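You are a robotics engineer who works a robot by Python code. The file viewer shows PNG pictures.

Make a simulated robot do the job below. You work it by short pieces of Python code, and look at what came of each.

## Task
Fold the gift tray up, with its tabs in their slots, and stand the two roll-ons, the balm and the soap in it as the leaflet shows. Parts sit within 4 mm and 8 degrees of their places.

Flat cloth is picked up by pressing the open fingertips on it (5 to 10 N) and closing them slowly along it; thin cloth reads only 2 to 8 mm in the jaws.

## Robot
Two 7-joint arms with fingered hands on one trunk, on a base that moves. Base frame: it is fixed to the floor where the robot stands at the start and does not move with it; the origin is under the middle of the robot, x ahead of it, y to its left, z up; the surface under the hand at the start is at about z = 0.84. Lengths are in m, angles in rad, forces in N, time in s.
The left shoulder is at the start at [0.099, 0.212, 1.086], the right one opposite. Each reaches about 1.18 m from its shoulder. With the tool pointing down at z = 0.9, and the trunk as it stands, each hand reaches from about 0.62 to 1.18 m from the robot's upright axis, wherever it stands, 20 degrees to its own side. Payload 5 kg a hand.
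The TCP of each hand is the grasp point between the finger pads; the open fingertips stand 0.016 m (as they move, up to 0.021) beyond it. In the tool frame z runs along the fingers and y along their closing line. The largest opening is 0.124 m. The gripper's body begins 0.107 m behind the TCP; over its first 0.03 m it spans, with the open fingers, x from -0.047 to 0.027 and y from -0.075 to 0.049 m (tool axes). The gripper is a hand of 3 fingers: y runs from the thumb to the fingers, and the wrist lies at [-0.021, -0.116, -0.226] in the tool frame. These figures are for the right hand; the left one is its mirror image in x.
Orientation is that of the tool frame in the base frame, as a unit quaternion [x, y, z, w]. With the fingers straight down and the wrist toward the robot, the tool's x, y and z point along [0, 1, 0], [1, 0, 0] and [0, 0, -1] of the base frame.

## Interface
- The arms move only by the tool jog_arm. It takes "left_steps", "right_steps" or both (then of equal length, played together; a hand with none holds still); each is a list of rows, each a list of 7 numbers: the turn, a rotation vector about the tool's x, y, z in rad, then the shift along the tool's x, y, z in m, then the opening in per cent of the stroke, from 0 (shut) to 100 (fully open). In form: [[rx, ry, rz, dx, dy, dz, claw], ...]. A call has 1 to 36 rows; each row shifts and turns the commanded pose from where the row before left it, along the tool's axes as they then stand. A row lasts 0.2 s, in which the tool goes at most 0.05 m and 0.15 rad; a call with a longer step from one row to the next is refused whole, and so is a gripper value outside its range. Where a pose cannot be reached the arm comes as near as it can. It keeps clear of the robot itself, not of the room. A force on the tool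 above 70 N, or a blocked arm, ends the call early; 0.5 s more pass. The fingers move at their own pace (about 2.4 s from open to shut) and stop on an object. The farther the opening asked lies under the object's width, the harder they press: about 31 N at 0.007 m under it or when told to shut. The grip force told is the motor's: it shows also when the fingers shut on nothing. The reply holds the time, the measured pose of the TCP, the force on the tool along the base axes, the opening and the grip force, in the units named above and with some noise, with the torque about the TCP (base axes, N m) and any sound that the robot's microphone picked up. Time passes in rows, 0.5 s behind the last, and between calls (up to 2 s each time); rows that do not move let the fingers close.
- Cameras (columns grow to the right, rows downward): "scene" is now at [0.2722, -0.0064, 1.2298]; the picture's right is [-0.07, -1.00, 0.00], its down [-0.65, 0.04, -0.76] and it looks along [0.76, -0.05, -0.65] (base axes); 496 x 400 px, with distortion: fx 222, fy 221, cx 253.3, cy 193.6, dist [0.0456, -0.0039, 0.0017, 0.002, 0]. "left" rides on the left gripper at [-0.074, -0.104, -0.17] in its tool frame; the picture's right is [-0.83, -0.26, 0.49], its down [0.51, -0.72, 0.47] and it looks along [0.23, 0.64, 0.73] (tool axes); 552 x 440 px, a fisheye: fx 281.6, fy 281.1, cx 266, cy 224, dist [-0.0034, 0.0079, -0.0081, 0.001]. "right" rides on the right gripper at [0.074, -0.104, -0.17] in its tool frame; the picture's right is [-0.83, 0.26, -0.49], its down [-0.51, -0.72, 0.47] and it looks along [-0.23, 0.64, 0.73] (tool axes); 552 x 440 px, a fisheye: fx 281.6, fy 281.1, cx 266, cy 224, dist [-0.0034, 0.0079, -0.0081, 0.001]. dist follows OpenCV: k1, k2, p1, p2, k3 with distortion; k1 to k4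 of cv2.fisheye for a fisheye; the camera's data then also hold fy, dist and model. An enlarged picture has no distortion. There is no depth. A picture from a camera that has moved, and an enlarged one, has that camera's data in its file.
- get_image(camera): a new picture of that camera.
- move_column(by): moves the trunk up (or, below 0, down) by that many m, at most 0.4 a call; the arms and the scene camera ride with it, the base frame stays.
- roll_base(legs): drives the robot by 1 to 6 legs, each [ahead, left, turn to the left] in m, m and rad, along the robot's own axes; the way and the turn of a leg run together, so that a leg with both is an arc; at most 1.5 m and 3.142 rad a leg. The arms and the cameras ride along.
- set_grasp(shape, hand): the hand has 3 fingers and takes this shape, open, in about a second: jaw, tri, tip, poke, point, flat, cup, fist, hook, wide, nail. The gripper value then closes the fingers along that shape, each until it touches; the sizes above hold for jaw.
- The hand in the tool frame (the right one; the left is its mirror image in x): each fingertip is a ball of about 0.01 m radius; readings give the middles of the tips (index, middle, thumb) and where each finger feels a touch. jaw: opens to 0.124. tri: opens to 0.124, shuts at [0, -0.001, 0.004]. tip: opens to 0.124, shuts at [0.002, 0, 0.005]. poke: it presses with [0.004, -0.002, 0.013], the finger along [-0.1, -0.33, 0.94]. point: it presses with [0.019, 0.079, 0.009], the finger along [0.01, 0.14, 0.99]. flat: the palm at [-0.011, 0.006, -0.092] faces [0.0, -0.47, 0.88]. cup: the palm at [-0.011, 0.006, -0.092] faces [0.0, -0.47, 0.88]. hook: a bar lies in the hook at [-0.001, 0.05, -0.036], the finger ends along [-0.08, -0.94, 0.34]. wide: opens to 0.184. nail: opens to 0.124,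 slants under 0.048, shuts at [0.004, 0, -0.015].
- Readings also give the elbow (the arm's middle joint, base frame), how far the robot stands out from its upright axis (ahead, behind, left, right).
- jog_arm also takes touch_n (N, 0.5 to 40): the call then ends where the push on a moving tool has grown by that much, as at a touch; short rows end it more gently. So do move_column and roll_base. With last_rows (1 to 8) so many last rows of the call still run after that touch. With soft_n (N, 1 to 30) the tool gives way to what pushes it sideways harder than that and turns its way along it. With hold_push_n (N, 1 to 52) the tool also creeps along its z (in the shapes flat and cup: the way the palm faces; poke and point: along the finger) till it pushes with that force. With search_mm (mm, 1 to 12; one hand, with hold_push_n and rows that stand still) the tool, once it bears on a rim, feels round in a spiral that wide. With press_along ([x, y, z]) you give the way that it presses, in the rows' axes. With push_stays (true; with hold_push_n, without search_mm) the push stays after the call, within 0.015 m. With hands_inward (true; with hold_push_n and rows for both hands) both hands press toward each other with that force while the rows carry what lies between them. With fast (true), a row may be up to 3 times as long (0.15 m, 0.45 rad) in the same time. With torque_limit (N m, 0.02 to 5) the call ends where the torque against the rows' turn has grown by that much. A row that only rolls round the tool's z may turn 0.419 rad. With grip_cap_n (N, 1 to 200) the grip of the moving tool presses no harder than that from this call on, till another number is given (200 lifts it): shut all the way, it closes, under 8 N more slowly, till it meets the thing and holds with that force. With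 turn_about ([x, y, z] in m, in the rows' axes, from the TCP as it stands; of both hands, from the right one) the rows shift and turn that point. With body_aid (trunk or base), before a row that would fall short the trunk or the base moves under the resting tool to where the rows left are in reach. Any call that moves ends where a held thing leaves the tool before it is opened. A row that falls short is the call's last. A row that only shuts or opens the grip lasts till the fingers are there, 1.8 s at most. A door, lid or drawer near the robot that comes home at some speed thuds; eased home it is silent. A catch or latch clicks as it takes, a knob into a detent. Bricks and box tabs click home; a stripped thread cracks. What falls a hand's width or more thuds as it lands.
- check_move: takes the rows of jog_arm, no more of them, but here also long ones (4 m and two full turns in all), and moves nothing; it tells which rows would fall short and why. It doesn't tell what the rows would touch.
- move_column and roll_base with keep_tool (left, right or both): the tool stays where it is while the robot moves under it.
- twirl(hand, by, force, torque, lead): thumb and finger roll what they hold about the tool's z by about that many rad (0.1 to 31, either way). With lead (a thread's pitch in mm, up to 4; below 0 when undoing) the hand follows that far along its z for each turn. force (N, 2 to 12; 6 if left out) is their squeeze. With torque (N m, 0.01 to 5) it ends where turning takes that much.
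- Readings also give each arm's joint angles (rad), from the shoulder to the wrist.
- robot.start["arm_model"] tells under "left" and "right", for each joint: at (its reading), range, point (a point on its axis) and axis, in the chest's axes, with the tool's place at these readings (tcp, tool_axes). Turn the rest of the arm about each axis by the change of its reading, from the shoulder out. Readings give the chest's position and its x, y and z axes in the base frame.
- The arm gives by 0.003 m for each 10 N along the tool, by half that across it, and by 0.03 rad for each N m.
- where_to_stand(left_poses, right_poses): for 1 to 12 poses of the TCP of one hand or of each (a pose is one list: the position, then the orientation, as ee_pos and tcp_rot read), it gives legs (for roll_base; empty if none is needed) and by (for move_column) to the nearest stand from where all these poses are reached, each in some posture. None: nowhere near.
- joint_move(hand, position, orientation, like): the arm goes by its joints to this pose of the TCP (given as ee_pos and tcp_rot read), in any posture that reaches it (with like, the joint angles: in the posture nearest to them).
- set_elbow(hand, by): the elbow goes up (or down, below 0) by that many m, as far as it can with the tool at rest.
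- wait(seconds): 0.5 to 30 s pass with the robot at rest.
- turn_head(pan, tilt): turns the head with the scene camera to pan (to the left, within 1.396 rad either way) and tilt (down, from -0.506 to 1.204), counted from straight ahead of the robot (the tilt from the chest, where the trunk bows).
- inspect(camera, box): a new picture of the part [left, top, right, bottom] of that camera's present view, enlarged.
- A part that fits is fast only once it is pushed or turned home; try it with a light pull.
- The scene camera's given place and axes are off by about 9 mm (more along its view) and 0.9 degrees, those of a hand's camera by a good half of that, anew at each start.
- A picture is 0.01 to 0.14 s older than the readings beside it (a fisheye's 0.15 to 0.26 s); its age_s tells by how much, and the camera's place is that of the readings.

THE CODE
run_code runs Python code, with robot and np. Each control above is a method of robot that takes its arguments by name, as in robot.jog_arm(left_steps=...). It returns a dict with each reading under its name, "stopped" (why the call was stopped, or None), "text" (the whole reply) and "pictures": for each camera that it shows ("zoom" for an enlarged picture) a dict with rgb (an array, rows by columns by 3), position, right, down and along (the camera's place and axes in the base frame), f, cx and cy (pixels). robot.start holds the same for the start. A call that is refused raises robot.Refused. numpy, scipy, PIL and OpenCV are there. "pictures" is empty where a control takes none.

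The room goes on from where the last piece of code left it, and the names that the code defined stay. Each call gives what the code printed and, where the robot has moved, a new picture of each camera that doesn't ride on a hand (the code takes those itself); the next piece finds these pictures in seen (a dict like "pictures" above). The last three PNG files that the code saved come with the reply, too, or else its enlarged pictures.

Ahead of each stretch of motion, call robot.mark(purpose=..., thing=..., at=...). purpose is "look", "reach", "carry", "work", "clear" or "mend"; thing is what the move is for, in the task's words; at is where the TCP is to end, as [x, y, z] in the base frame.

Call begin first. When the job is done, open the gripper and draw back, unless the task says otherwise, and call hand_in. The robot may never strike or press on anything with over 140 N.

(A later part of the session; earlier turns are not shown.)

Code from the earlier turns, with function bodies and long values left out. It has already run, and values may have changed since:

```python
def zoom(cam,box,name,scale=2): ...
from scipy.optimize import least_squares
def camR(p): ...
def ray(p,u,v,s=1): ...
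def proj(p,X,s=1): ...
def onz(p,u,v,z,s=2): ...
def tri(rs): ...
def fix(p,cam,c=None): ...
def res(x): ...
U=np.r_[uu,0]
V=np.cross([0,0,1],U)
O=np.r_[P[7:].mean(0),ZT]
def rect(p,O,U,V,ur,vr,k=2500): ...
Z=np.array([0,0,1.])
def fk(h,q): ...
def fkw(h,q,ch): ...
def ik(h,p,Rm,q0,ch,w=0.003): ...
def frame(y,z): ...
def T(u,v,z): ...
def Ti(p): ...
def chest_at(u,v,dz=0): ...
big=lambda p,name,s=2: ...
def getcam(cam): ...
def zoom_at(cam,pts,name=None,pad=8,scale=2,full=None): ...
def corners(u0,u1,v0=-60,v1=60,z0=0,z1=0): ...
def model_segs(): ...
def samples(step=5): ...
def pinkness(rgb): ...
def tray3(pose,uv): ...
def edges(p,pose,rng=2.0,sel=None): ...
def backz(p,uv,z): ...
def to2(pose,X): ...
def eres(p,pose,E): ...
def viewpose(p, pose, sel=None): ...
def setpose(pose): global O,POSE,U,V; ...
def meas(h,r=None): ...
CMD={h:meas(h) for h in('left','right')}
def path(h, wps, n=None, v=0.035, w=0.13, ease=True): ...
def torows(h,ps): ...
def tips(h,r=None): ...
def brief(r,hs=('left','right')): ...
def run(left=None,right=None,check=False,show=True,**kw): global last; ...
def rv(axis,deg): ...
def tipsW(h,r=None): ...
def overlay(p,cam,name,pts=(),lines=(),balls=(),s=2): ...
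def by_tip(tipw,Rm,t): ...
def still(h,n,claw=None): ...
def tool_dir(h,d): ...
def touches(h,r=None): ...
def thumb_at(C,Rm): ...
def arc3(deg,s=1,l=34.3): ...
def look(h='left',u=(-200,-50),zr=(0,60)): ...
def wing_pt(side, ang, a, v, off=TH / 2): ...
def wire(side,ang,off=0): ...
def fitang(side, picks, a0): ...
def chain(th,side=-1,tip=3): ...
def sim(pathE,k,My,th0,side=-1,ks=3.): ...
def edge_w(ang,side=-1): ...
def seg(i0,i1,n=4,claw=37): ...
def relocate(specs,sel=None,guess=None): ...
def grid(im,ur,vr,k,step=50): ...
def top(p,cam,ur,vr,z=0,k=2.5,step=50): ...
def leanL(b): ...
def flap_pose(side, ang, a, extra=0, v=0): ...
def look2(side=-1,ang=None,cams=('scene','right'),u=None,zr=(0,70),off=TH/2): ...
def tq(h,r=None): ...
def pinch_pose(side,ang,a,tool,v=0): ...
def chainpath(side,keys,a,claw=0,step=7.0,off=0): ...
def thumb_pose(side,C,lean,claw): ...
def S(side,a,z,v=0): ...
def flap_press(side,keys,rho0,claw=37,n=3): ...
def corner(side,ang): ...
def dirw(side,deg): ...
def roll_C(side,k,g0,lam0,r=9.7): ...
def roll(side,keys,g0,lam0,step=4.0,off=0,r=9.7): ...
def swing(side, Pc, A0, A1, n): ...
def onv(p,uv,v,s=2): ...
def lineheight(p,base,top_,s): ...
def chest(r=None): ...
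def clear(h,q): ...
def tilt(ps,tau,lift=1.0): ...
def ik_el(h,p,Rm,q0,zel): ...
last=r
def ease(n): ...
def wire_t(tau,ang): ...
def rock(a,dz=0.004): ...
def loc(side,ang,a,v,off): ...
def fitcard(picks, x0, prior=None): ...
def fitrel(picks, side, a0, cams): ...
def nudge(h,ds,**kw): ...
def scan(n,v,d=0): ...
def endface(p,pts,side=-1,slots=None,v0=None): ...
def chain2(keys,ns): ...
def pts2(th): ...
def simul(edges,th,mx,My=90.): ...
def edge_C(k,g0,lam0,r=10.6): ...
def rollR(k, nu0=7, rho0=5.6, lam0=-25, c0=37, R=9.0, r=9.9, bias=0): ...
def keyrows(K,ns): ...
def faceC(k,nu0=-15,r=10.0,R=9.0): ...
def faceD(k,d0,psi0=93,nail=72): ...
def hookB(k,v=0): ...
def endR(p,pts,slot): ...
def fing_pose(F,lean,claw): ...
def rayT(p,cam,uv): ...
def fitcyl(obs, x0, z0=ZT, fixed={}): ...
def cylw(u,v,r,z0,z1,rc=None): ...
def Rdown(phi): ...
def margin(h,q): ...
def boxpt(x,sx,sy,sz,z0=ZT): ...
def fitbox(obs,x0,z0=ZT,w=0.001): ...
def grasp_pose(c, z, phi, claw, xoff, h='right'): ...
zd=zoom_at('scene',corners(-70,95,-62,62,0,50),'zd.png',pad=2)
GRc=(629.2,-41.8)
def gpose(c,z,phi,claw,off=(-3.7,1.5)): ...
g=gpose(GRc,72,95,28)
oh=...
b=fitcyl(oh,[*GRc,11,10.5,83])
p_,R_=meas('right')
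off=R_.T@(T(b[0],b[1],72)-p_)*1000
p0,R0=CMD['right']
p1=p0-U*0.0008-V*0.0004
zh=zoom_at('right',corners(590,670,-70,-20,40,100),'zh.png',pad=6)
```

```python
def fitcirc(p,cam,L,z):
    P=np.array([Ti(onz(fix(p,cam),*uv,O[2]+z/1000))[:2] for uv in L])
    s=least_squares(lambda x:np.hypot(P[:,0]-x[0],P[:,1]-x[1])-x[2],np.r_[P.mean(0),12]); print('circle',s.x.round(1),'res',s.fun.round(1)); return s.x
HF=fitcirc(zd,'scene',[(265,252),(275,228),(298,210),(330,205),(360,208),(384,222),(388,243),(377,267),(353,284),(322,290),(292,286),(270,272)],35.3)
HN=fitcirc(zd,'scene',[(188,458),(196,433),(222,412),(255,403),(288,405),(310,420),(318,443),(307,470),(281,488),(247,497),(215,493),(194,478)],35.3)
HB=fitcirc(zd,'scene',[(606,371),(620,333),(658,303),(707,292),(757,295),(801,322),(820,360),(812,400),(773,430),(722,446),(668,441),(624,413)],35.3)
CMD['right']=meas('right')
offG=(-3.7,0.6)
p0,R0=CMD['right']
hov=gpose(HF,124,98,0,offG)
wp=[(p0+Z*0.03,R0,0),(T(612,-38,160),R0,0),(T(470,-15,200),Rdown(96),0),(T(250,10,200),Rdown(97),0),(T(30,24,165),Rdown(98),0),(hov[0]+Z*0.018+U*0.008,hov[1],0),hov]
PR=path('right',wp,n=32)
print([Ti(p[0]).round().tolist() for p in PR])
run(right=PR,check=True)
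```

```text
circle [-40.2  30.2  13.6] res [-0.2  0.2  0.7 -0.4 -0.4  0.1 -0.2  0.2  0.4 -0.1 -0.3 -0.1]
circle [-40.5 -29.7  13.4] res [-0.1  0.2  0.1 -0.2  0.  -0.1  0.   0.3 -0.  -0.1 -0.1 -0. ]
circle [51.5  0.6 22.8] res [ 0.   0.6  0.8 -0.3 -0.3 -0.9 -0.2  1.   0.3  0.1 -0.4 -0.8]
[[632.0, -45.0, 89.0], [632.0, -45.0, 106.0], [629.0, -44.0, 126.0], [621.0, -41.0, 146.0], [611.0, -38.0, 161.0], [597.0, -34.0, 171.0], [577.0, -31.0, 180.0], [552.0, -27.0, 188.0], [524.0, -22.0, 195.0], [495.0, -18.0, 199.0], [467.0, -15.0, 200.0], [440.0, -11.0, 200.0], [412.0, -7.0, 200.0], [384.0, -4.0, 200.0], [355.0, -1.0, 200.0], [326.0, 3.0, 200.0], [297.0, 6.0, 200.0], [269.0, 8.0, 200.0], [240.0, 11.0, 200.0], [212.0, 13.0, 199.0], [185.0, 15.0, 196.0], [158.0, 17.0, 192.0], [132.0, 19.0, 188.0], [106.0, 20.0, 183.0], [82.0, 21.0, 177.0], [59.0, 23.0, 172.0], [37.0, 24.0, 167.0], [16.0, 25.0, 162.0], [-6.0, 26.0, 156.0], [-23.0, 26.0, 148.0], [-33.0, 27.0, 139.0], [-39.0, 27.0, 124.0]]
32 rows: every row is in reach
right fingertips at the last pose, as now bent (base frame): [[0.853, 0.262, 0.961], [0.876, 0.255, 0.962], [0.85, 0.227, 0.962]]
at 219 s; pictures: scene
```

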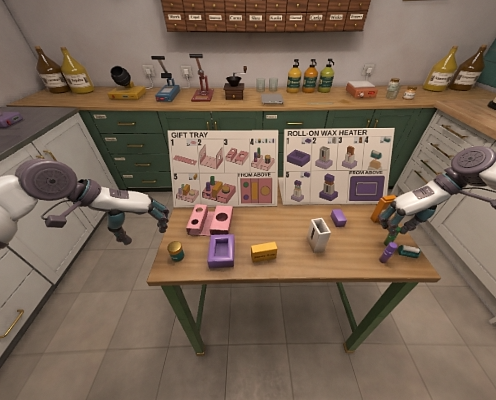

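```python
robot.mark(purpose='carry',thing='green roll-on',at=list(map(float,gpose(HF,76,98,0,offG)[0])))
r=run(right=PR+[PR[-1]])
print(np.round(np.array(last['right_fingertips'])*1000,1))
zg=zoom_at('scene',corners(-75,-5,5,55,30,135),'zg.png',pad=1)
zh=zoom_at('right',corners(-65,-15,10,50,30,125),'zh.png',pad=6)
zl=zoom_at('left',corners(-65,-15,10,50,30,125),'zl.png',pad=6)
```

```text
t 225.9 stopped: None
left tcp [-134.6 -160.5  124.7] cmd [-135. -160.  125.] rot err [-0.1 -0.  -0.1] F(u,v,z) [-0.3 -0.9 -0.2] open 0.0693 grip 0.0 
   tips [[-92.8, -142.4, 119.2], [-107.2, -121.3, 119.7], [-173.0, -187.4, 119.8]] q [ 1.    1.13 -0.76  1.95  1.54 -1.09 -0.5 ] elbow [-434. -609.  321.]
right tcp [-40.2  27.7 123.3] cmd [-39.1  26.6 124. ] rot err [-0.2  0.  -0.5] F(u,v,z) [0.3 1.4 0.2] open 0.0133 grip 9.9 
   tips [[-54.3, 17.8, 117.7], [-57.5, 41.5, 118.4], [-23.7, 29.7, 119.8]] q [ 1.71  0.23 -1.54  1.15 -1.29  0.99  2.35] elbow [ 439. -179.  390.]
  >> right_touch: [[0.0043, 0.0089, 0.0054], [-0.0109, 0.0104, 0.004], [-0.0019, -0.0093, 0.0031]]
  >> right joints allow a turn about the tool's z of: [0.349, -1.047]
[[  7.9  15.3   5.5]
 [-16.   15.4   4.8]
 [  0.1 -16.6   3.6]]
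at 226 s; pictures: scene, zg.png, zh.png, zl.png
```

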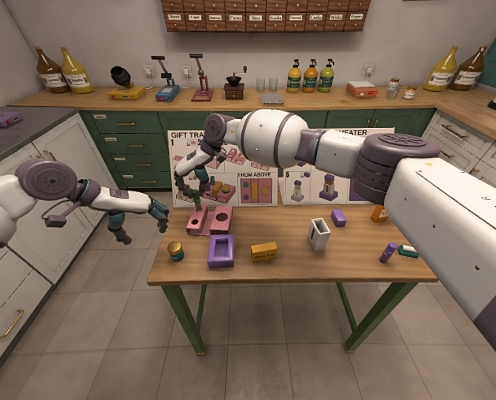

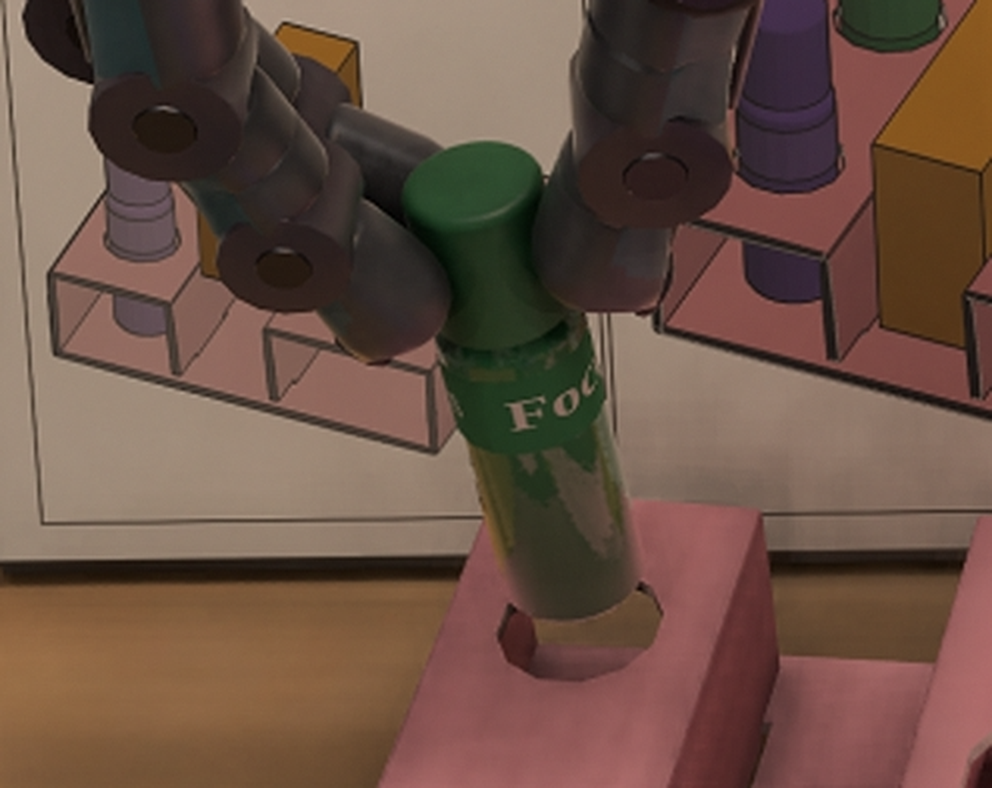

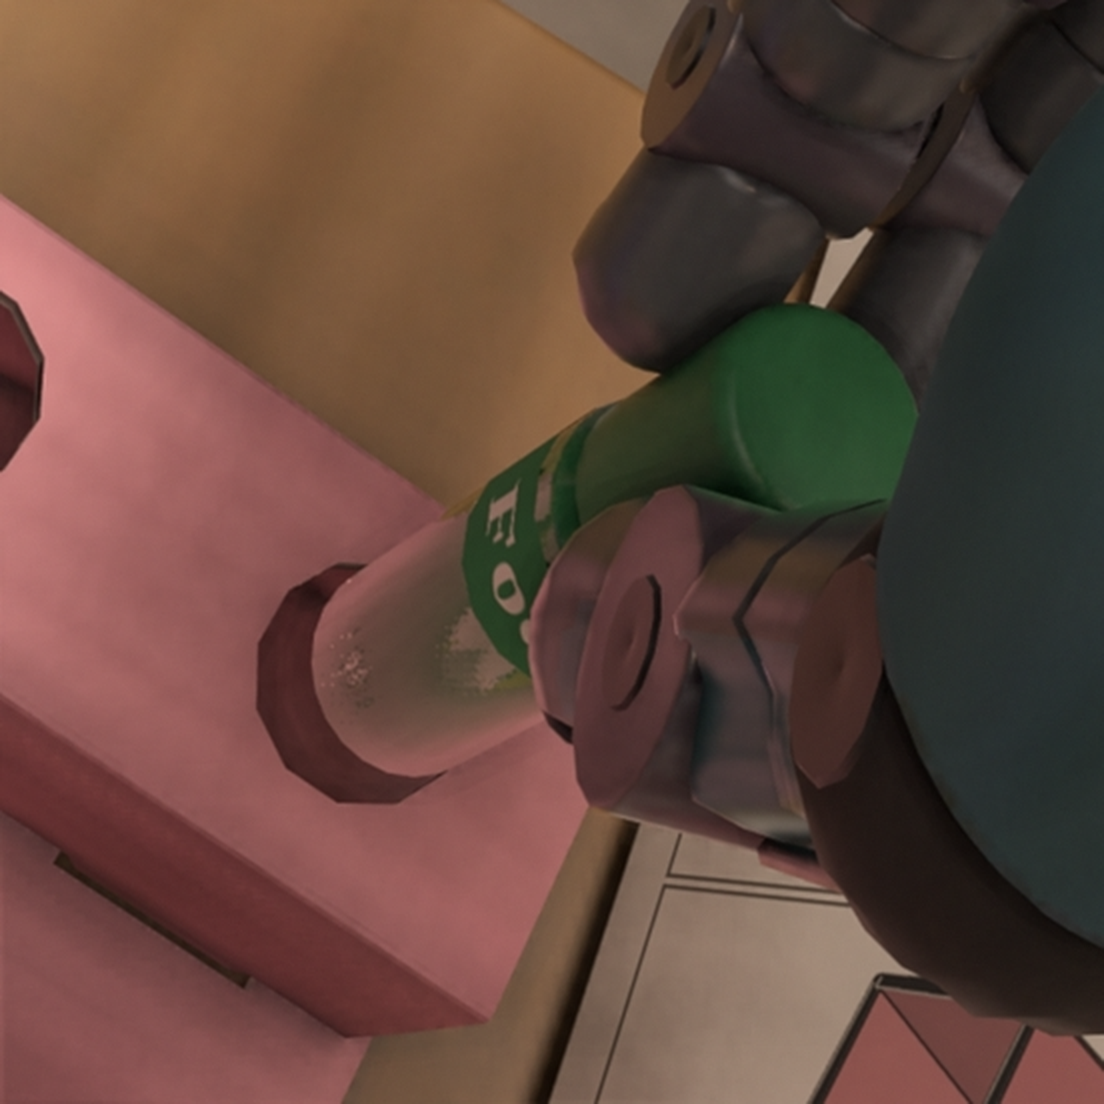

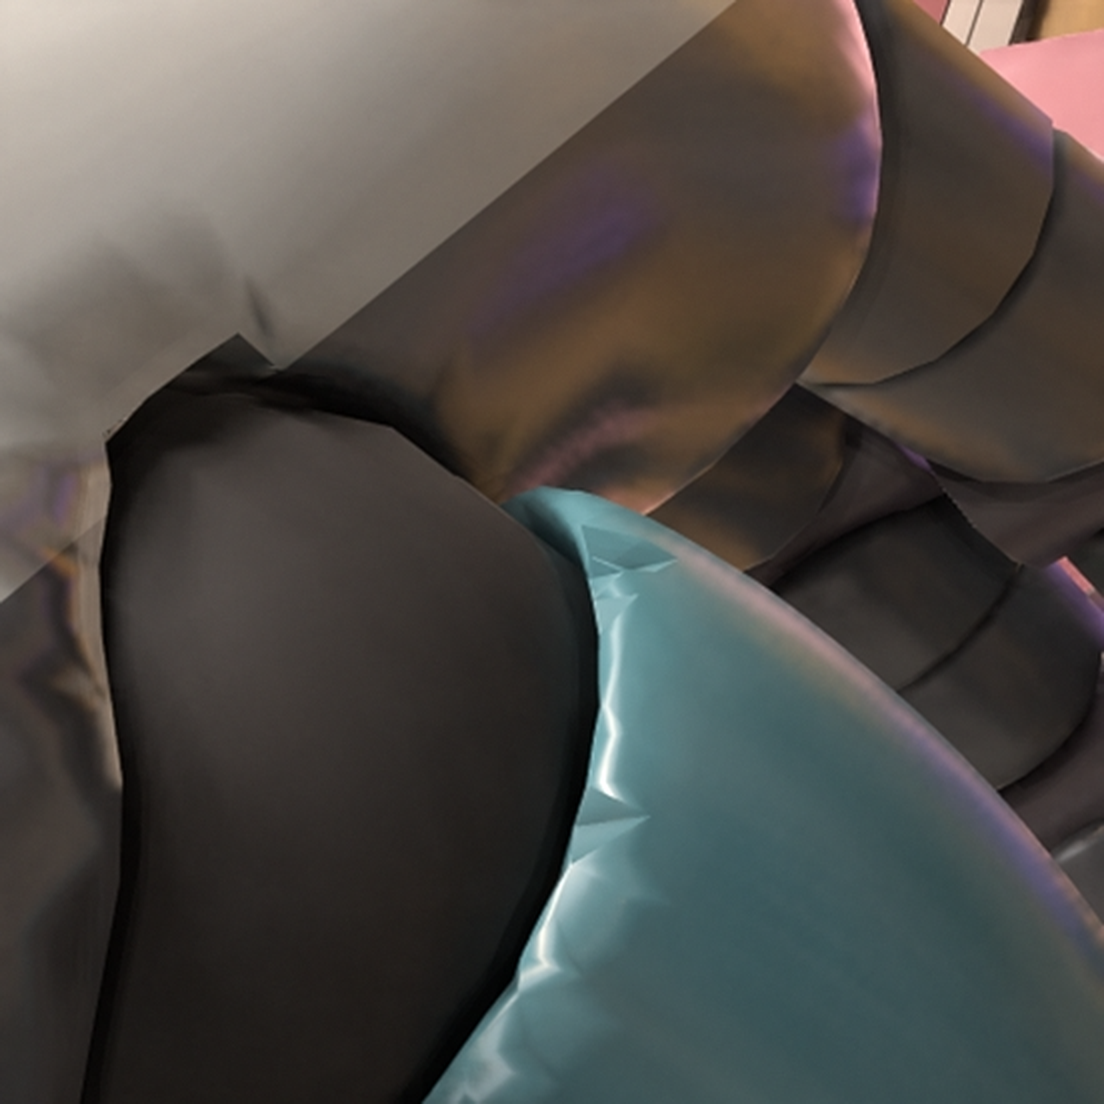

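```python
def fitc(p,cam,L,z,r=None):
    P=np.array([Ti(onz(fix(p,cam),*uv,O[2]+z/1000))[:2] for uv in L])
    f=lambda x:np.r_[np.hypot(P[:,0]-x[0],P[:,1]-x[1])-x[2],(x[2]-(r or 12))*(3 if r else 0.001)]
    best=min((least_squares(f,np.r_[P.mean(0)+d,r or 12]) for d in ((0,8),(0,-8),(8,0),(-8,0))),key=lambda s:s.cost); print(cam,'z',z,'circle',best.x.round(1),'res',best.fun[:-1].round(1)); return best.x
zb=47.3
fitc(zg,'scene',[(506,590),(522,608),(550,618),(585,618),(615,606),(635,588),(641,565)],zb,11.2)
fitc(zg,'scene',[(497,640),(510,608),(507,665),(540,680),(580,682),(622,673),(654,648),(664,614),(650,588)],35.3,13.4)
fitc(zg,'scene',[(404,195),(420,163),(455,146),(495,142),(530,155),(543,180),(520,213),(470,229),(425,222)],zb+82,10.4)
fitc(zh,'right',[(330,600),(315,635),(313,680),(327,722),(357,757),(395,774),(430,777)],zb,11.2)
fitc(zh,'right',[(335,563),(288,590),(258,643),(257,708),(285,767),(337,802),(397,803)],35.3,13.4)
fitc(zh,'right',[(750,314),(800,303),(855,320),(900,365),(916,410),(728,385),(742,455),(785,508)],zb+82,10.4)
```

```text
scene z 47.3 circle [-39.3  30.3  11.1] res [-0.  -0.2 -0.2  0.2  0.2  0.1 -0.5]
scene z 35.3 circle [-39.8  29.6  13.4] res [ 0.2 -0.2  0.4 -0.3 -0.5  0.3  0.3 -0.  -0.2]
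scene z 129.3 circle [-41.8  30.4  10.4] res [-0.1  0.2  0.  -0.  -0.2  0.   0.2 -0.1 -0.1]
right z 47.3 circle [-38.2  31.4  11.2] res [ 0.2  0.  -0.  -0.1 -0.  -0.1  0.3]
right z 35.3 circle [-39.3  30.9  13.4] res [ 0.1  0.  -0.  -0.1  0.   0.   0. ]
right z 129.3 circle [-42.4  31.9  10.1] res [ 0.4 -0.3 -0.4 -0.3 -0.6 -0.5 -0.5 -0.4]
at 226 s; pictures: none, as the robot has not moved
```

```python
CMD['right']=meas('right'); p0,R0=CMD['right']
foot=T(-38.7,30.9,47.3); Q=rv(V,2.3)
p1=foot+Q@(p0-foot)+(-0.8*U-0.6*V)/1000; R1=Q@R0
rows=[(p0+(p1-p0)*0.5-Z*0.003,rv(V,1.15)@R0,0)]+[(p1-Z*d/1000,R1,0) for d in (6,10,14,19,24,29,34,39,43,45.5,47,48.5)]
r=run(right=rows,touch_n=3)
zg=zoom_at('scene',corners(-75,-5,5,55,0,100),'zg.png',pad=1)
zh=zoom_at('right',corners(-65,-15,10,50,30,90),'zh.png',pad=6)
```

```text
t 229.1 stopped: stopped in row 13 (right hand): the force on the tool changed by as much as was asked; the commanded pose now lies on the row's line, as far along as the tool got
left tcp [-134.6 -160.4  124.4] cmd [-135. -160.  125.] rot err [-0.1 -0.  -0.1] F(u,v,z) [0.1 0.3 0.2] open 0.0693 grip 0.0 
   tips [[-92.9, -142.3, 118.9], [-107.2, -121.2, 119.4], [-173.0, -187.3, 119.5]] q [ 1.    1.13 -0.76  1.95  1.54 -1.09 -0.5 ] elbow [-431. -608.  320.]
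right tcp [-38.   25.7  76.2] cmd [-38.   25.7  76.2] rot err [0. 0. 0.] F(u,v,z) [-0.4 -0.3  0.9] open 0.0117 grip 10.1 
   tips [[-52.3, 15.8, 71.2], [-55.5, 39.5, 73.4], [-21.5, 27.3, 71.9]] q [ 1.64  0.24 -1.53  1.13 -1.28  0.94  2.28] elbow [ 441. -189.  363.]
  >> right_touch: [[0.0044, 0.0093, 0.0046], [-0.0108, 0.0092, 0.0039], [-0.0008, -0.0087, 0.0045]]
  >> right joints allow a turn about the tool's z of: [0.349, -1.047]
  >> stopped in row 13 (right hand): the force on the tool changed by as much as was asked; the commanded pose now lies on the row's line, as far along as the tool got
at 229 s; pictures: scene, zg.png, zh.png
```

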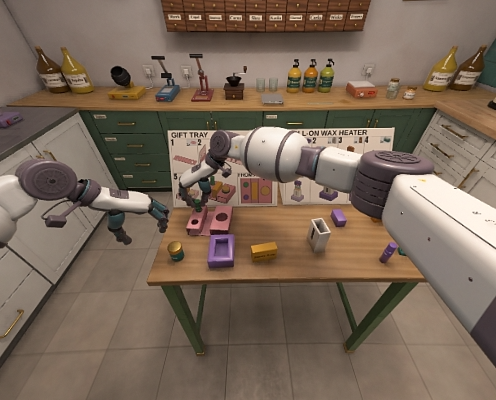

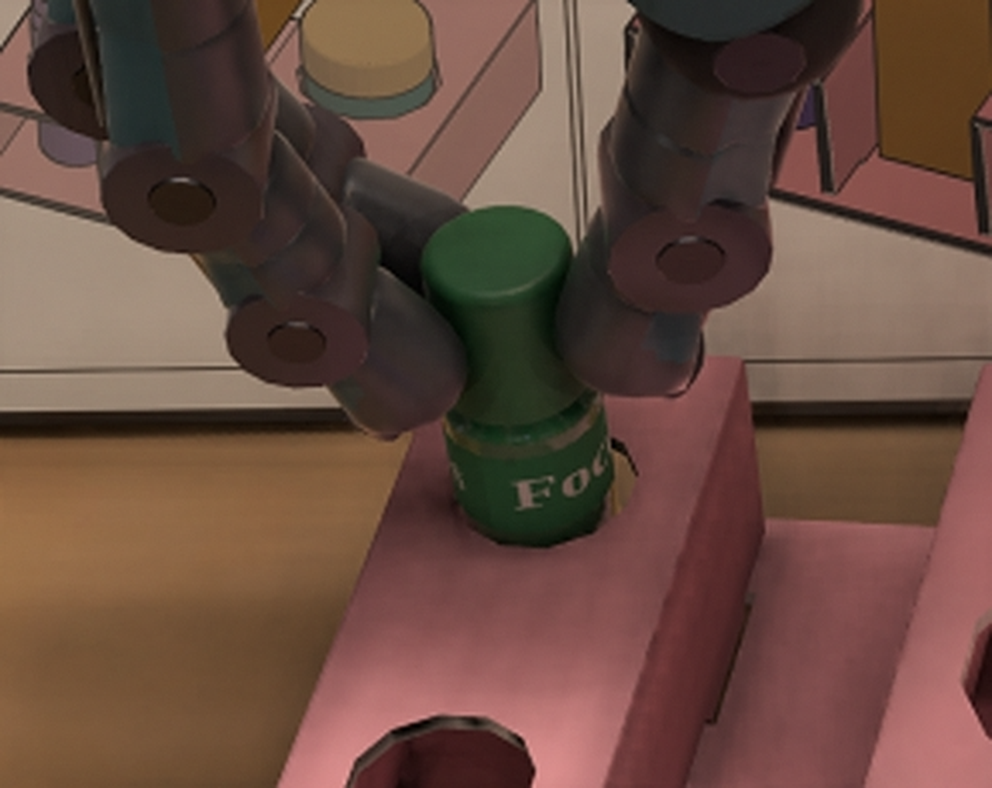

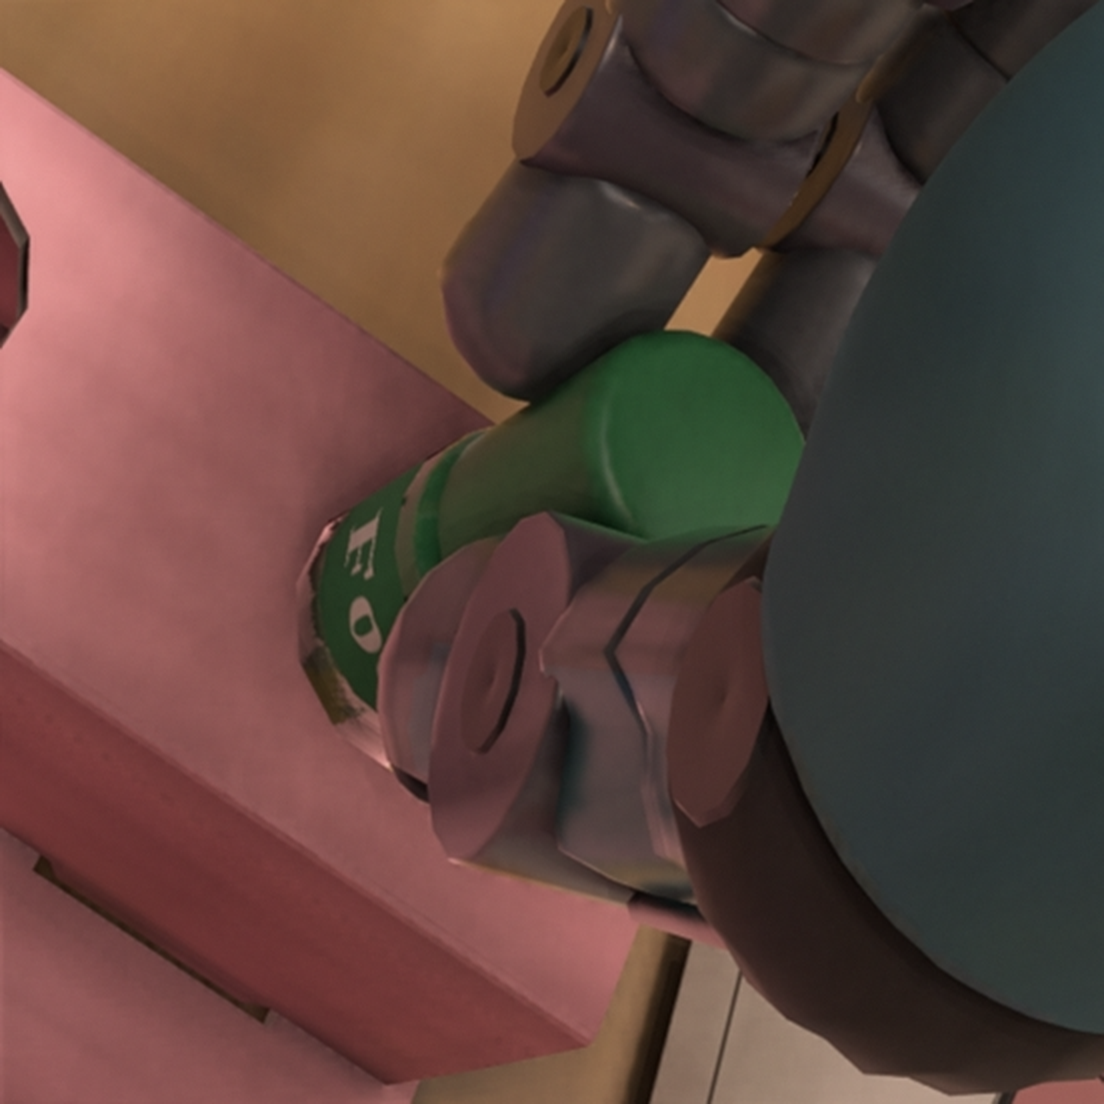

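```python
CMD['right']=meas('right'); p0,R0=CMD['right']
robot.mark(purpose='clear',thing='green roll-on',at=list(map(float,p0+Z*0.04)))
r=run(right=[(p0,R0,26),(p0+Z*0.006,R0,30),(p0+Z*0.02,R0,32),(p0+Z*0.04+U*0.002,R0,34)],show=False); print(r['stopped'])
PUc=(590.8,-112.2)
g=gpose(PUc,72,95,28,(-3.7,1.0))
wp=[(T(20,15,145),Rdown(98),36),(T(220,-30,160),Rdown(97),38),(T(420,-80,160),Rdown(96),40),(T(560,-110,140),Rdown(95),40),gpose(PUc,105,95,36,(-3.7,1.0)),g]
PR=path('right',wp,n=27)
print([Ti(p[0]).round().tolist() for p in PR])
robot.mark(purpose='reach',thing='purple roll-on',at=list(map(float,g[0])))
r=run(right=PR+[PR[-1]])
zd=zoom_at('scene',corners(-70,95,-62,62,0,85),'zd.png',pad=2)
zh=zoom_at('right',corners(550,630,-140,-90,40,100),'zh.png',pad=6)
p_,R_=meas('right'); print('roll-on in tool',(R_.T@(T(*PUc,72)-p_)*1000).round(1))
```

```text
None
[[-22.0, 23.0, 126.0], [-5.0, 20.0, 136.0], [13.0, 16.0, 143.0], [34.0, 12.0, 147.0], [57.0, 7.0, 150.0], [81.0, 2.0, 153.0], [108.0, -4.0, 155.0], [136.0, -10.0, 157.0], [164.0, -17.0, 159.0], [194.0, -24.0, 160.0], [224.0, -31.0, 160.0], [253.0, -38.0, 160.0], [284.0, -46.0, 160.0], [314.0, -54.0, 160.0], [344.0, -61.0, 160.0], [374.0, -69.0, 160.0], [403.0, -76.0, 160.0], [432.0, -83.0, 160.0], [462.0, -89.0, 158.0], [491.0, -96.0, 155.0], [518.0, -102.0, 151.0], [542.0, -106.0, 145.0], [561.0, -110.0, 139.0], [581.0, -114.0, 126.0], [592.0, -116.0, 107.0], [592.0, -116.0, 90.0], [592.0, -116.0, 72.0]]
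t 237.6 stopped: None
left tcp [-134.8 -160.6  124.6] cmd [-135. -160.  125.] rot err [-0.1 -0.  -0.1] F(u,v,z) [ 0.4  0.2 -0.6] open 0.0693 grip 0.0 
   tips [[-93.0, -142.4, 119.1], [-107.4, -121.4, 119.6], [-173.2, -187.5, 119.7]] q [ 1.    1.13 -0.76  1.95  1.54 -1.09 -0.5 ] elbow [-430. -607.  321.]
right tcp [ 591.9 -114.8   71.9] cmd [ 592.1 -115.8   72. ] rot err [ 0.1 -0.4  0.1] F(u,v,z) [ 0.   0.4 -0.2] open 0.0369 grip 6.0 
   tips [[567.9, -124.8, 68.0], [563.7, -103.2, 67.9], [618.9, -112.3, 69.1]] q [ 1.52  1.38 -1.52  1.71 -1.01  1.08  1.7 ] elbow [ 873. -469.  433.]
  >> right joints allow a turn about the tool's z of: [0.873, -5.061]
roll-on in tool [-2.6  0.9 -0.1]
at 238 s; pictures: scene, zd.png, zh.png
```

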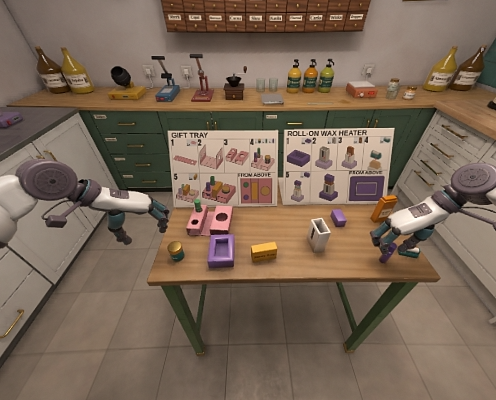

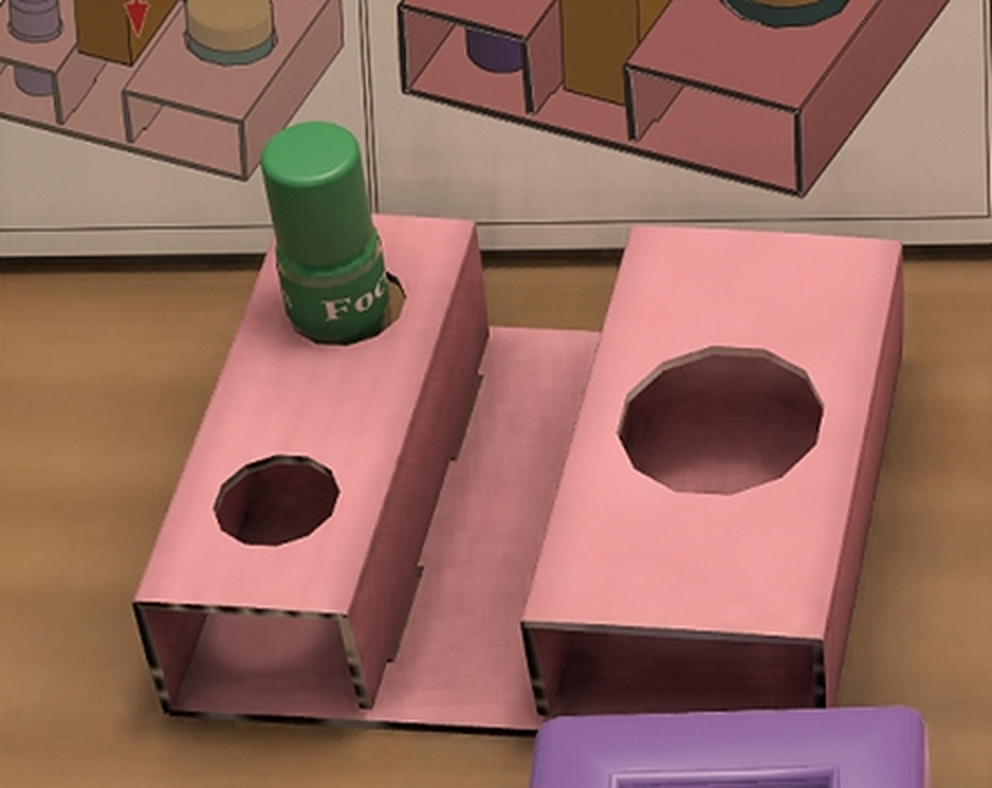

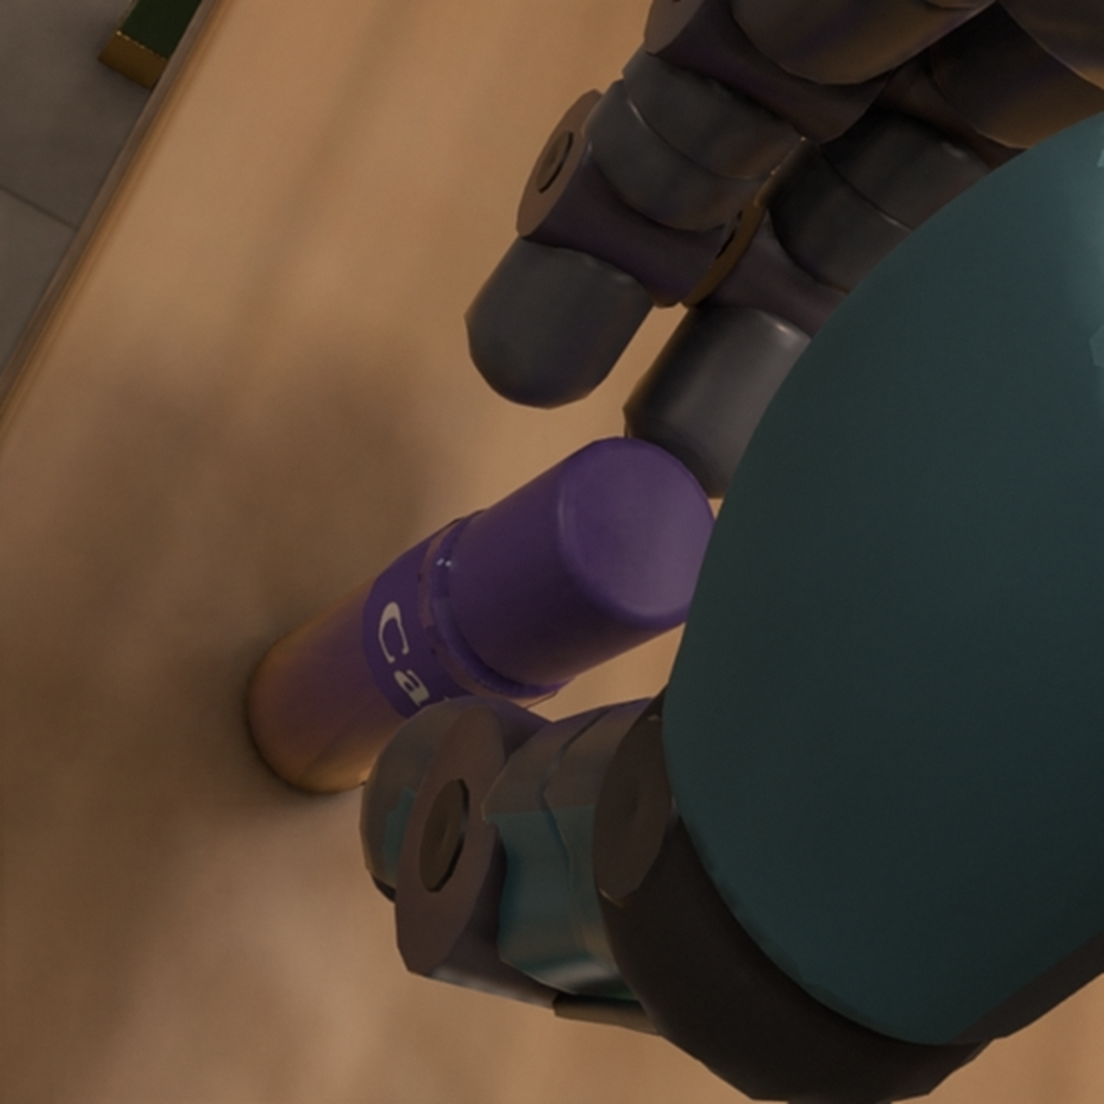

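```python
oh=[(zh,'right','bot',[(248,710),(260,755),(290,784),(328,793),(362,784),(262,662)]),(zh,'right','top',[(622,437),(678,460),(712,510),(684,622),(645,628),(590,592),(558,505),(575,455)]),(zh,'right','side',[(310,620)]),(zh,'right','cside',[(520,487),(610,660)])]
b=fitcyl(oh,[*PUc,11,10.5,83])
p_,R_=meas('right'); off=R_.T@(T(b[0],b[1],72)-p_)*1000; print('roll-on in tool',off.round(1))
print(np.round(np.array(last['right_fingertips'])*1000,1))
fitc(zd,'scene',[(261,160),(275,134),(305,122),(338,124),(358,140),(352,165),(320,183),(283,185)],82,10.4)
fitc(zd,'scene',[(215,508),(222,485),(247,464),(280,455),(312,457),(333,471),(340,493),(330,519),(303,538),(270,546),(240,543),(220,528)],35.3)
fitc(zd,'scene',[(287,320),(310,341),(345,345),(378,337),(400,319),(406,295),(398,278)],35.3,13.4)
```

```text
{'u': np.float64(590.6), 'v': np.float64(-111.2), 'r': np.float64(11.3), 'rc': np.float64(10.5), 'h': np.float64(83.0)} res [-0.1  0.2  0.2  0.1  0.3 -0.5  0.1 -0.  -0.3 -0.2 -0.1 -0.4  0.   0.4 -0.2  0.4  0.1]
roll-on in tool [-3.7  1.  -0.1]
[[  7.9  24.8   3.9]
 [-14.   27.1   4.2]
 [  0.  -27.1   2.7]]
scene z 82 circle [-41.7  30.   10.5] res [-0.   0.3  0.1  0.   0.3  0.2 -0.1  0.4]
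scene z 35.3 circle [-40.6 -30.1  13.4] res [-0.2  0.1  0.1 -0.2  0.1  0.  -0.1  0.2 -0.1 -0.2  0.1  0. ]
scene z 35.3 circle [-40.6  29.5  13.4] res [ 0.3 -0.2 -0.4  0.3  0.3 -0.1 -0.1]
at 238 s; pictures: none, as the robot has not moved
```

```python
p0,R0=CMD['right']
r=run(right=[(p0,R0,20),(p0,R0,0)],grip_cap_n=10)
ok=all(t is not None and t!='-' for t in r['right_touch']) if 'right_touch' in r else False
print(ok,r.get('right_touch'))
if ok:
    CMD['right']=meas('right'); p0,R0=CMD['right']; LP=Ti(p0)[2]+2.3; print('foot below tcp',LP)
    HN=(-40.5,-29.8)
    hov=gpose(HN,LP+47,100,0,(-3.7,0.3))
    wp=[(p0+Z*0.03,R0,0),(T(572,-110,160),R0,0),(T(460,-95,202),Rdown(96),0),(T(300,-75,202),Rdown(97),0),(T(40,-42,160),Rdown(99),0),(hov[0]+Z*0.016+U*0.008,hov[1],0),hov]
    PR=path('right',wp,n=30); print([Ti(p[0]).round().tolist() for p in PR])
    robot.mark(purpose='carry',thing='purple roll-on',at=list(map(float,gpose(HN,LP,100,0)[0])))
    r=run(right=PR+[PR[-1]])
    zg=zoom_at('scene',corners(-75,-5,-55,-5,30,135),'zg.png',pad=1)
    zh=zoom_at('right',corners(-65,-15,-50,-10,30,125),'zh.png',pad=6)
```

```text
t 239.3 stopped: None
left tcp [-134.7 -160.3  124.5] cmd [-135. -160.  125.] rot err [-0.1 -0.  -0.1] F(u,v,z) [-0.2 -0.3  0.3] open 0.0693 grip 0.0 
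   tips [[-92.9, -142.2, 119.0], [-107.3, -121.1, 119.5], [-173.1, -187.2, 119.6]] q [ 1.    1.13 -0.76  1.95  1.54 -1.09 -0.5 ] elbow [-430. -607.  321.]
right tcp [ 592.  -114.6   71.9] cmd [ 592.1 -115.8   72. ] rot err [ 0.1 -0.4  0.1] F(u,v,z) [-1.7  0.7  0. ] open 0.0114 grip 6.2 
   tips [[578.5, -124.0, 66.8], [575.7, -99.3, 66.8], [609.9, -113.9, 68.1]] q [ 1.52  1.38 -1.52  1.71 -1.01  1.08  1.7 ] elbow [ 873. -469.  433.]
  >> left_mean force: [-0.11, 0.1, 0.02]
  >> right_mean force: [0.07, -0.03, 0.03]
  >> right_touch: [[0.0026, 0.0093, 0.0057], [-0.01, 0.0096, 0.0042], [-0.0007, -0.01, 0.0034]]
  >> right joints allow a turn about the tool's z of: [0.873, -5.061]
True [[0.0026, 0.0093, 0.0057], [-0.01, 0.0096, 0.0042], [-0.0007, -0.01, 0.0034]]
foot below tcp 74.19895783485734
[[592.0, -115.0, 88.0], [592.0, -115.0, 105.0], [588.0, -114.0, 125.0], [581.0, -112.0, 146.0], [570.0, -110.0, 162.0], [555.0, -107.0, 174.0], [533.0, -104.0, 185.0], [506.0, -101.0, 195.0], [477.0, -97.0, 201.0], [450.0, -94.0, 202.0], [423.0, -90.0, 202.0], [394.0, -87.0, 202.0], [366.0, -83.0, 202.0], [336.0, -80.0, 202.0], [307.0, -76.0, 202.0], [278.0, -72.0, 202.0], [249.0, -69.0, 200.0], [221.0, -65.0, 197.0], [193.0, -61.0, 192.0], [165.0, -58.0, 188.0], [139.0, -54.0, 182.0], [113.0, -51.0, 177.0], [88.0, -48.0, 171.0], [64.0, -45.0, 166.0], [41.0, -42.0, 160.0], [19.0, -39.0, 155.0], [-3.0, -36.0, 150.0], [-21.0, -34.0, 144.0], [-33.0, -33.0, 136.0], [-40.0, -33.0, 121.0]]
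t 246.1 stopped: None
left tcp [-134.5 -160.6  124.6] cmd [-135. -160.  125.] rot err [-0.1 -0.  -0.1] F(u,v,z) [0. 0. 0.] open 0.0693 grip 0.1 
   tips [[-92.8, -142.5, 119.1], [-107.1, -121.4, 119.6], [-173.0, -187.5, 119.7]] q [ 1.    1.13 -0.76  1.95  1.54 -1.09 -0.5 ] elbow [-433. -606.  321.]
right tcp [-40.4 -32.8 117.2] cmd [-39.6 -33.4 121.2] rot err [ 0.   0.1 -0.3] F(u,v,z) [ 0.5  0.  -0.4] open 0.0109 grip 7.2 
   tips [[-51.6, -44.1, 111.5], [-57.1, -20.3, 111.7], [-22.7, -30.7, 113.5]] q [ 1.69  0.29 -1.54  1.35 -1.37  0.96  2.46] elbow [ 466. -180.  381.]
  >> right_touch: [[0.0031, 0.008, 0.0054], [-0.0103, 0.0086, 0.0052], [-0.0026, -0.0102, 0.0038]]
  >> right joints allow a turn about the tool's z of: [0.349, -5.585]
at 246 s; pictures: scene, zg.png, zh.png
```

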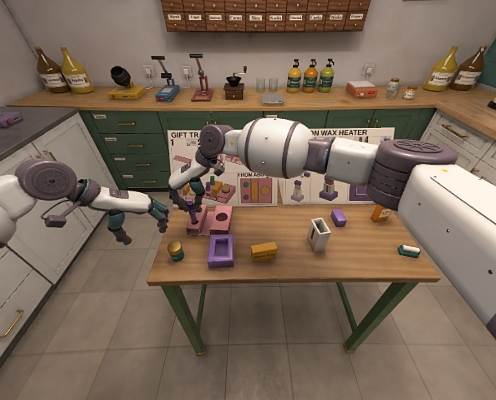

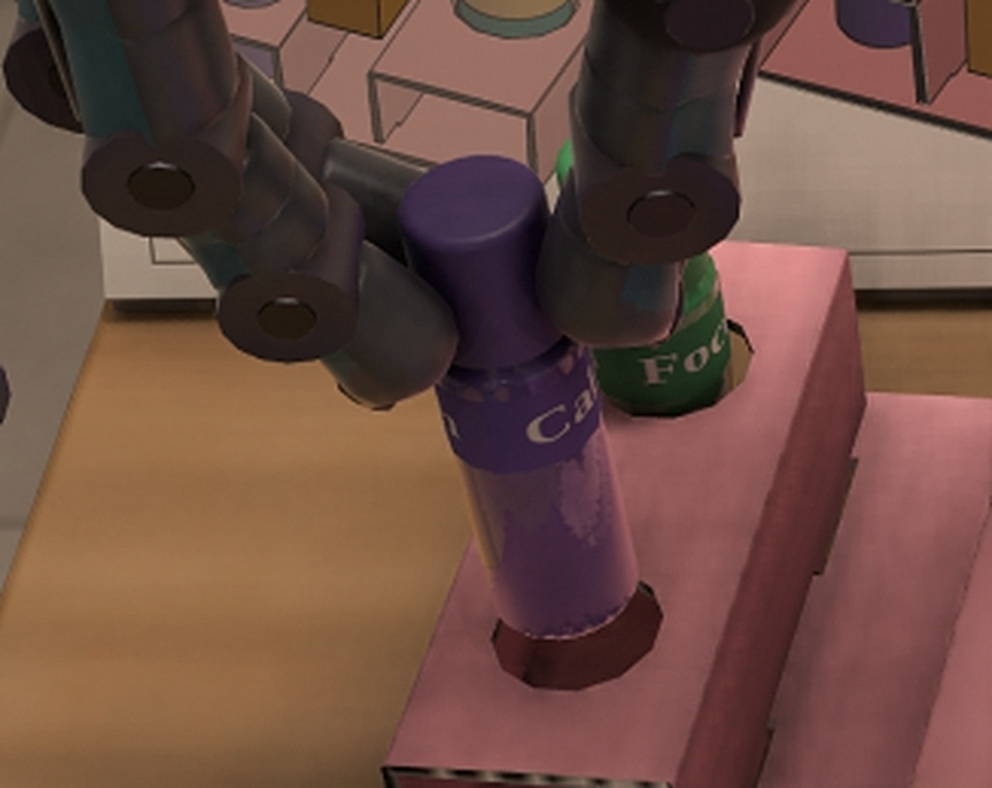

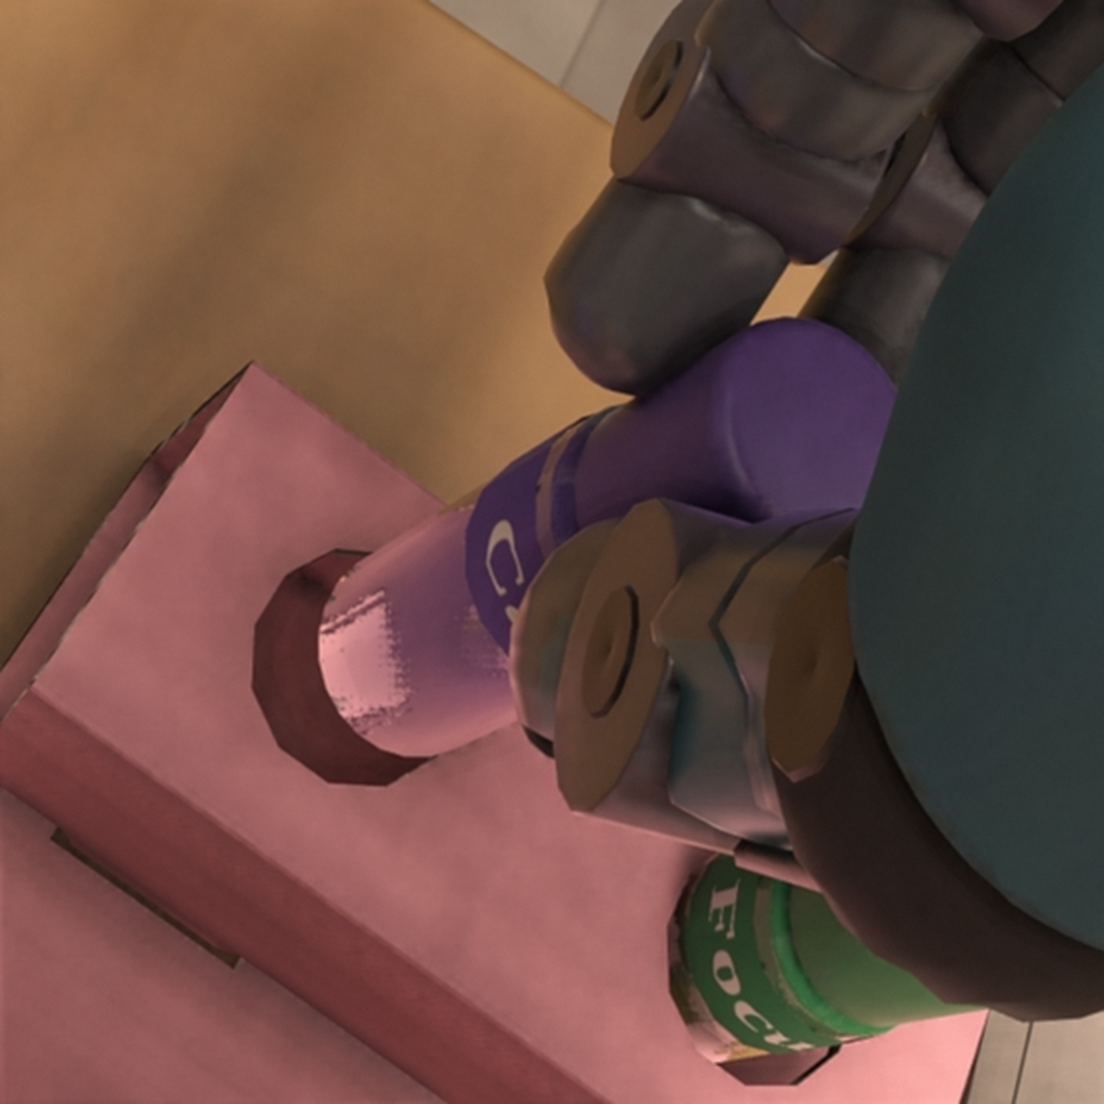

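```python
p_,R_=meas('right'); print('cam by readings',Ti(p_+R_@np.array([0.074,-0.104,-0.17])).round(1),'cam now',Ti(zh['position']).round(1))
for zb in (43,45):
  fitc(zg,'scene',[(498,612),(516,630),(545,638),(580,637),(610,625),(632,604),(638,580)],zb,11.2)
  fitc(zh,'right',[(336,585),(319,630),(320,675),(336,712),(366,742),(402,757),(440,754)],zb,11.2)
  fitc(zg,'scene',[(399,210),(415,178),(450,159),(492,155),(528,167),(546,195),(520,228),(470,245),(420,238)],zb+82,10.4)
  fitc(zh,'right',[(745,328),(795,317),(845,332),(885,372),(724,395),(735,465),(758,510)],zb+82,10.4)
fitc(zg,'scene',[(490,645),(500,672),(534,688),(577,690),(620,679),(652,652),(664,617),(652,586)],35.3,13.4)
fitc(zh,'right',[(335,549),(287,573),(254,626),(251,689),(278,748),(329,784),(387,786)],35.3,13.4)
```

```text
cam by readings [ 74.5 -87.9 287.4] cam now [ 73.  -85.9 287.2]
scene z 43 circle [-41.1 -28.8  11.2] res [ 0.2 -0.1 -0.3  0.   0.2  0.2 -0.3]
right z 43 circle [-41.7 -28.1  11.2] res [ 0.2 -0.1 -0.  -0.  -0.   0.1  0.1]
scene z 125 circle [-42.2 -26.3  10.3] res [ 0.2  0.2 -0.1 -0.5 -0.4  0.6  0.  -0.5 -0.3]
right z 125 circle [-43.7 -26.4  10.3] res [ 0.6 -0.  -0.2 -0.5 -0.5 -0.5  0.1]
scene z 45 circle [-40.3 -30.6  11.2] res [ 0.1 -0.1 -0.3  0.1  0.2  0.2 -0.3]
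right z 45 circle [-40.9 -28.6  11.2] res [ 0.1 -0.1  0.  -0.  -0.   0.   0. ]
scene z 127 circle [-41.2 -28.4  10.3] res [ 0.2  0.2 -0.1 -0.5 -0.4  0.5  0.  -0.5 -0.3]
right z 127 circle [-42.3 -27.   10.3] res [ 0.6 -0.  -0.2 -0.6 -0.5 -0.5 -0. ]
scene z 35.3 circle [-40.4 -30.6  13.5] res [ 0.2  0.4 -0.2 -0.3  0.3  0.2  0.   0.1]
right z 35.3 circle [-40.2 -30.6  13.4] res [ 0. -0. -0. -0.  0.  0. -0.]
at 246 s; pictures: none, as the robot has not moved
```

```python
CMD['right']=meas('right'); p0,R0=CMD['right']
foot=T(-41.5,-28.2,43); Q=rv(U,1.3)@rv(V,0.9)
p1=foot+Q@(p0-foot)+(1.3*U-2.0*V)/1000; R1=Q@R0
rows=[(p1-Z*d/1000,R1,0) for d in (1,3,6,10,15,20,25,30,35,39,41.5,43,44.5,46)]
r=run(right=rows,touch_n=3)
zg=zoom_at('scene',corners(-75,-5,-62,-5,0,100),'zg.png',pad=1)
zh=zoom_at('right',corners(-65,-15,-50,-10,30,90),'zh.png',pad=6)
```

```text
t 247.9 stopped: stopped in row 6 (right hand): the force on the tool changed by as much as was asked; the commanded pose now lies on the row's line, as far along as the tool got
left tcp [-134.6 -160.3  124.4] cmd [-135. -160.  125.] rot err [-0.1 -0.  -0.1] F(u,v,z) [ 0.3 -0.3 -0.1] open 0.0693 grip 0.1 
   tips [[-92.8, -142.1, 118.9], [-107.2, -121.1, 119.4], [-173.0, -187.2, 119.5]] q [ 1.    1.13 -0.76  1.95  1.54 -1.09 -0.5 ] elbow [-433. -606.  321.]
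right tcp [-35.8 -36.3 109.2] cmd [-35.8 -36.3 109.2] rot err [0. 0. 0.] F(u,v,z) [0.3 0.4 0. ] open 0.0119 grip 8.6 
   tips [[-47.4, -45.8, 103.7], [-52.6, -23.6, 104.2], [-17.5, -33.3, 106.5]] q [ 1.68  0.31 -1.55  1.38 -1.39  0.93  2.47] elbow [ 478. -187.  377.]
  >> right_touch: [[0.0025, 0.008, 0.0049], [-0.0113, 0.0106, 0.005], [-0.0019, -0.0103, 0.0039]]
  >> right joints allow a turn about the tool's z of: [0.349, -5.585]
  >> stopped in row 6 (right hand): the force on the tool changed by as much as was asked; the commanded pose now lies on the row's line, as far along as the tool got
at 248 s; pictures: scene, zg.png, zh.png
```

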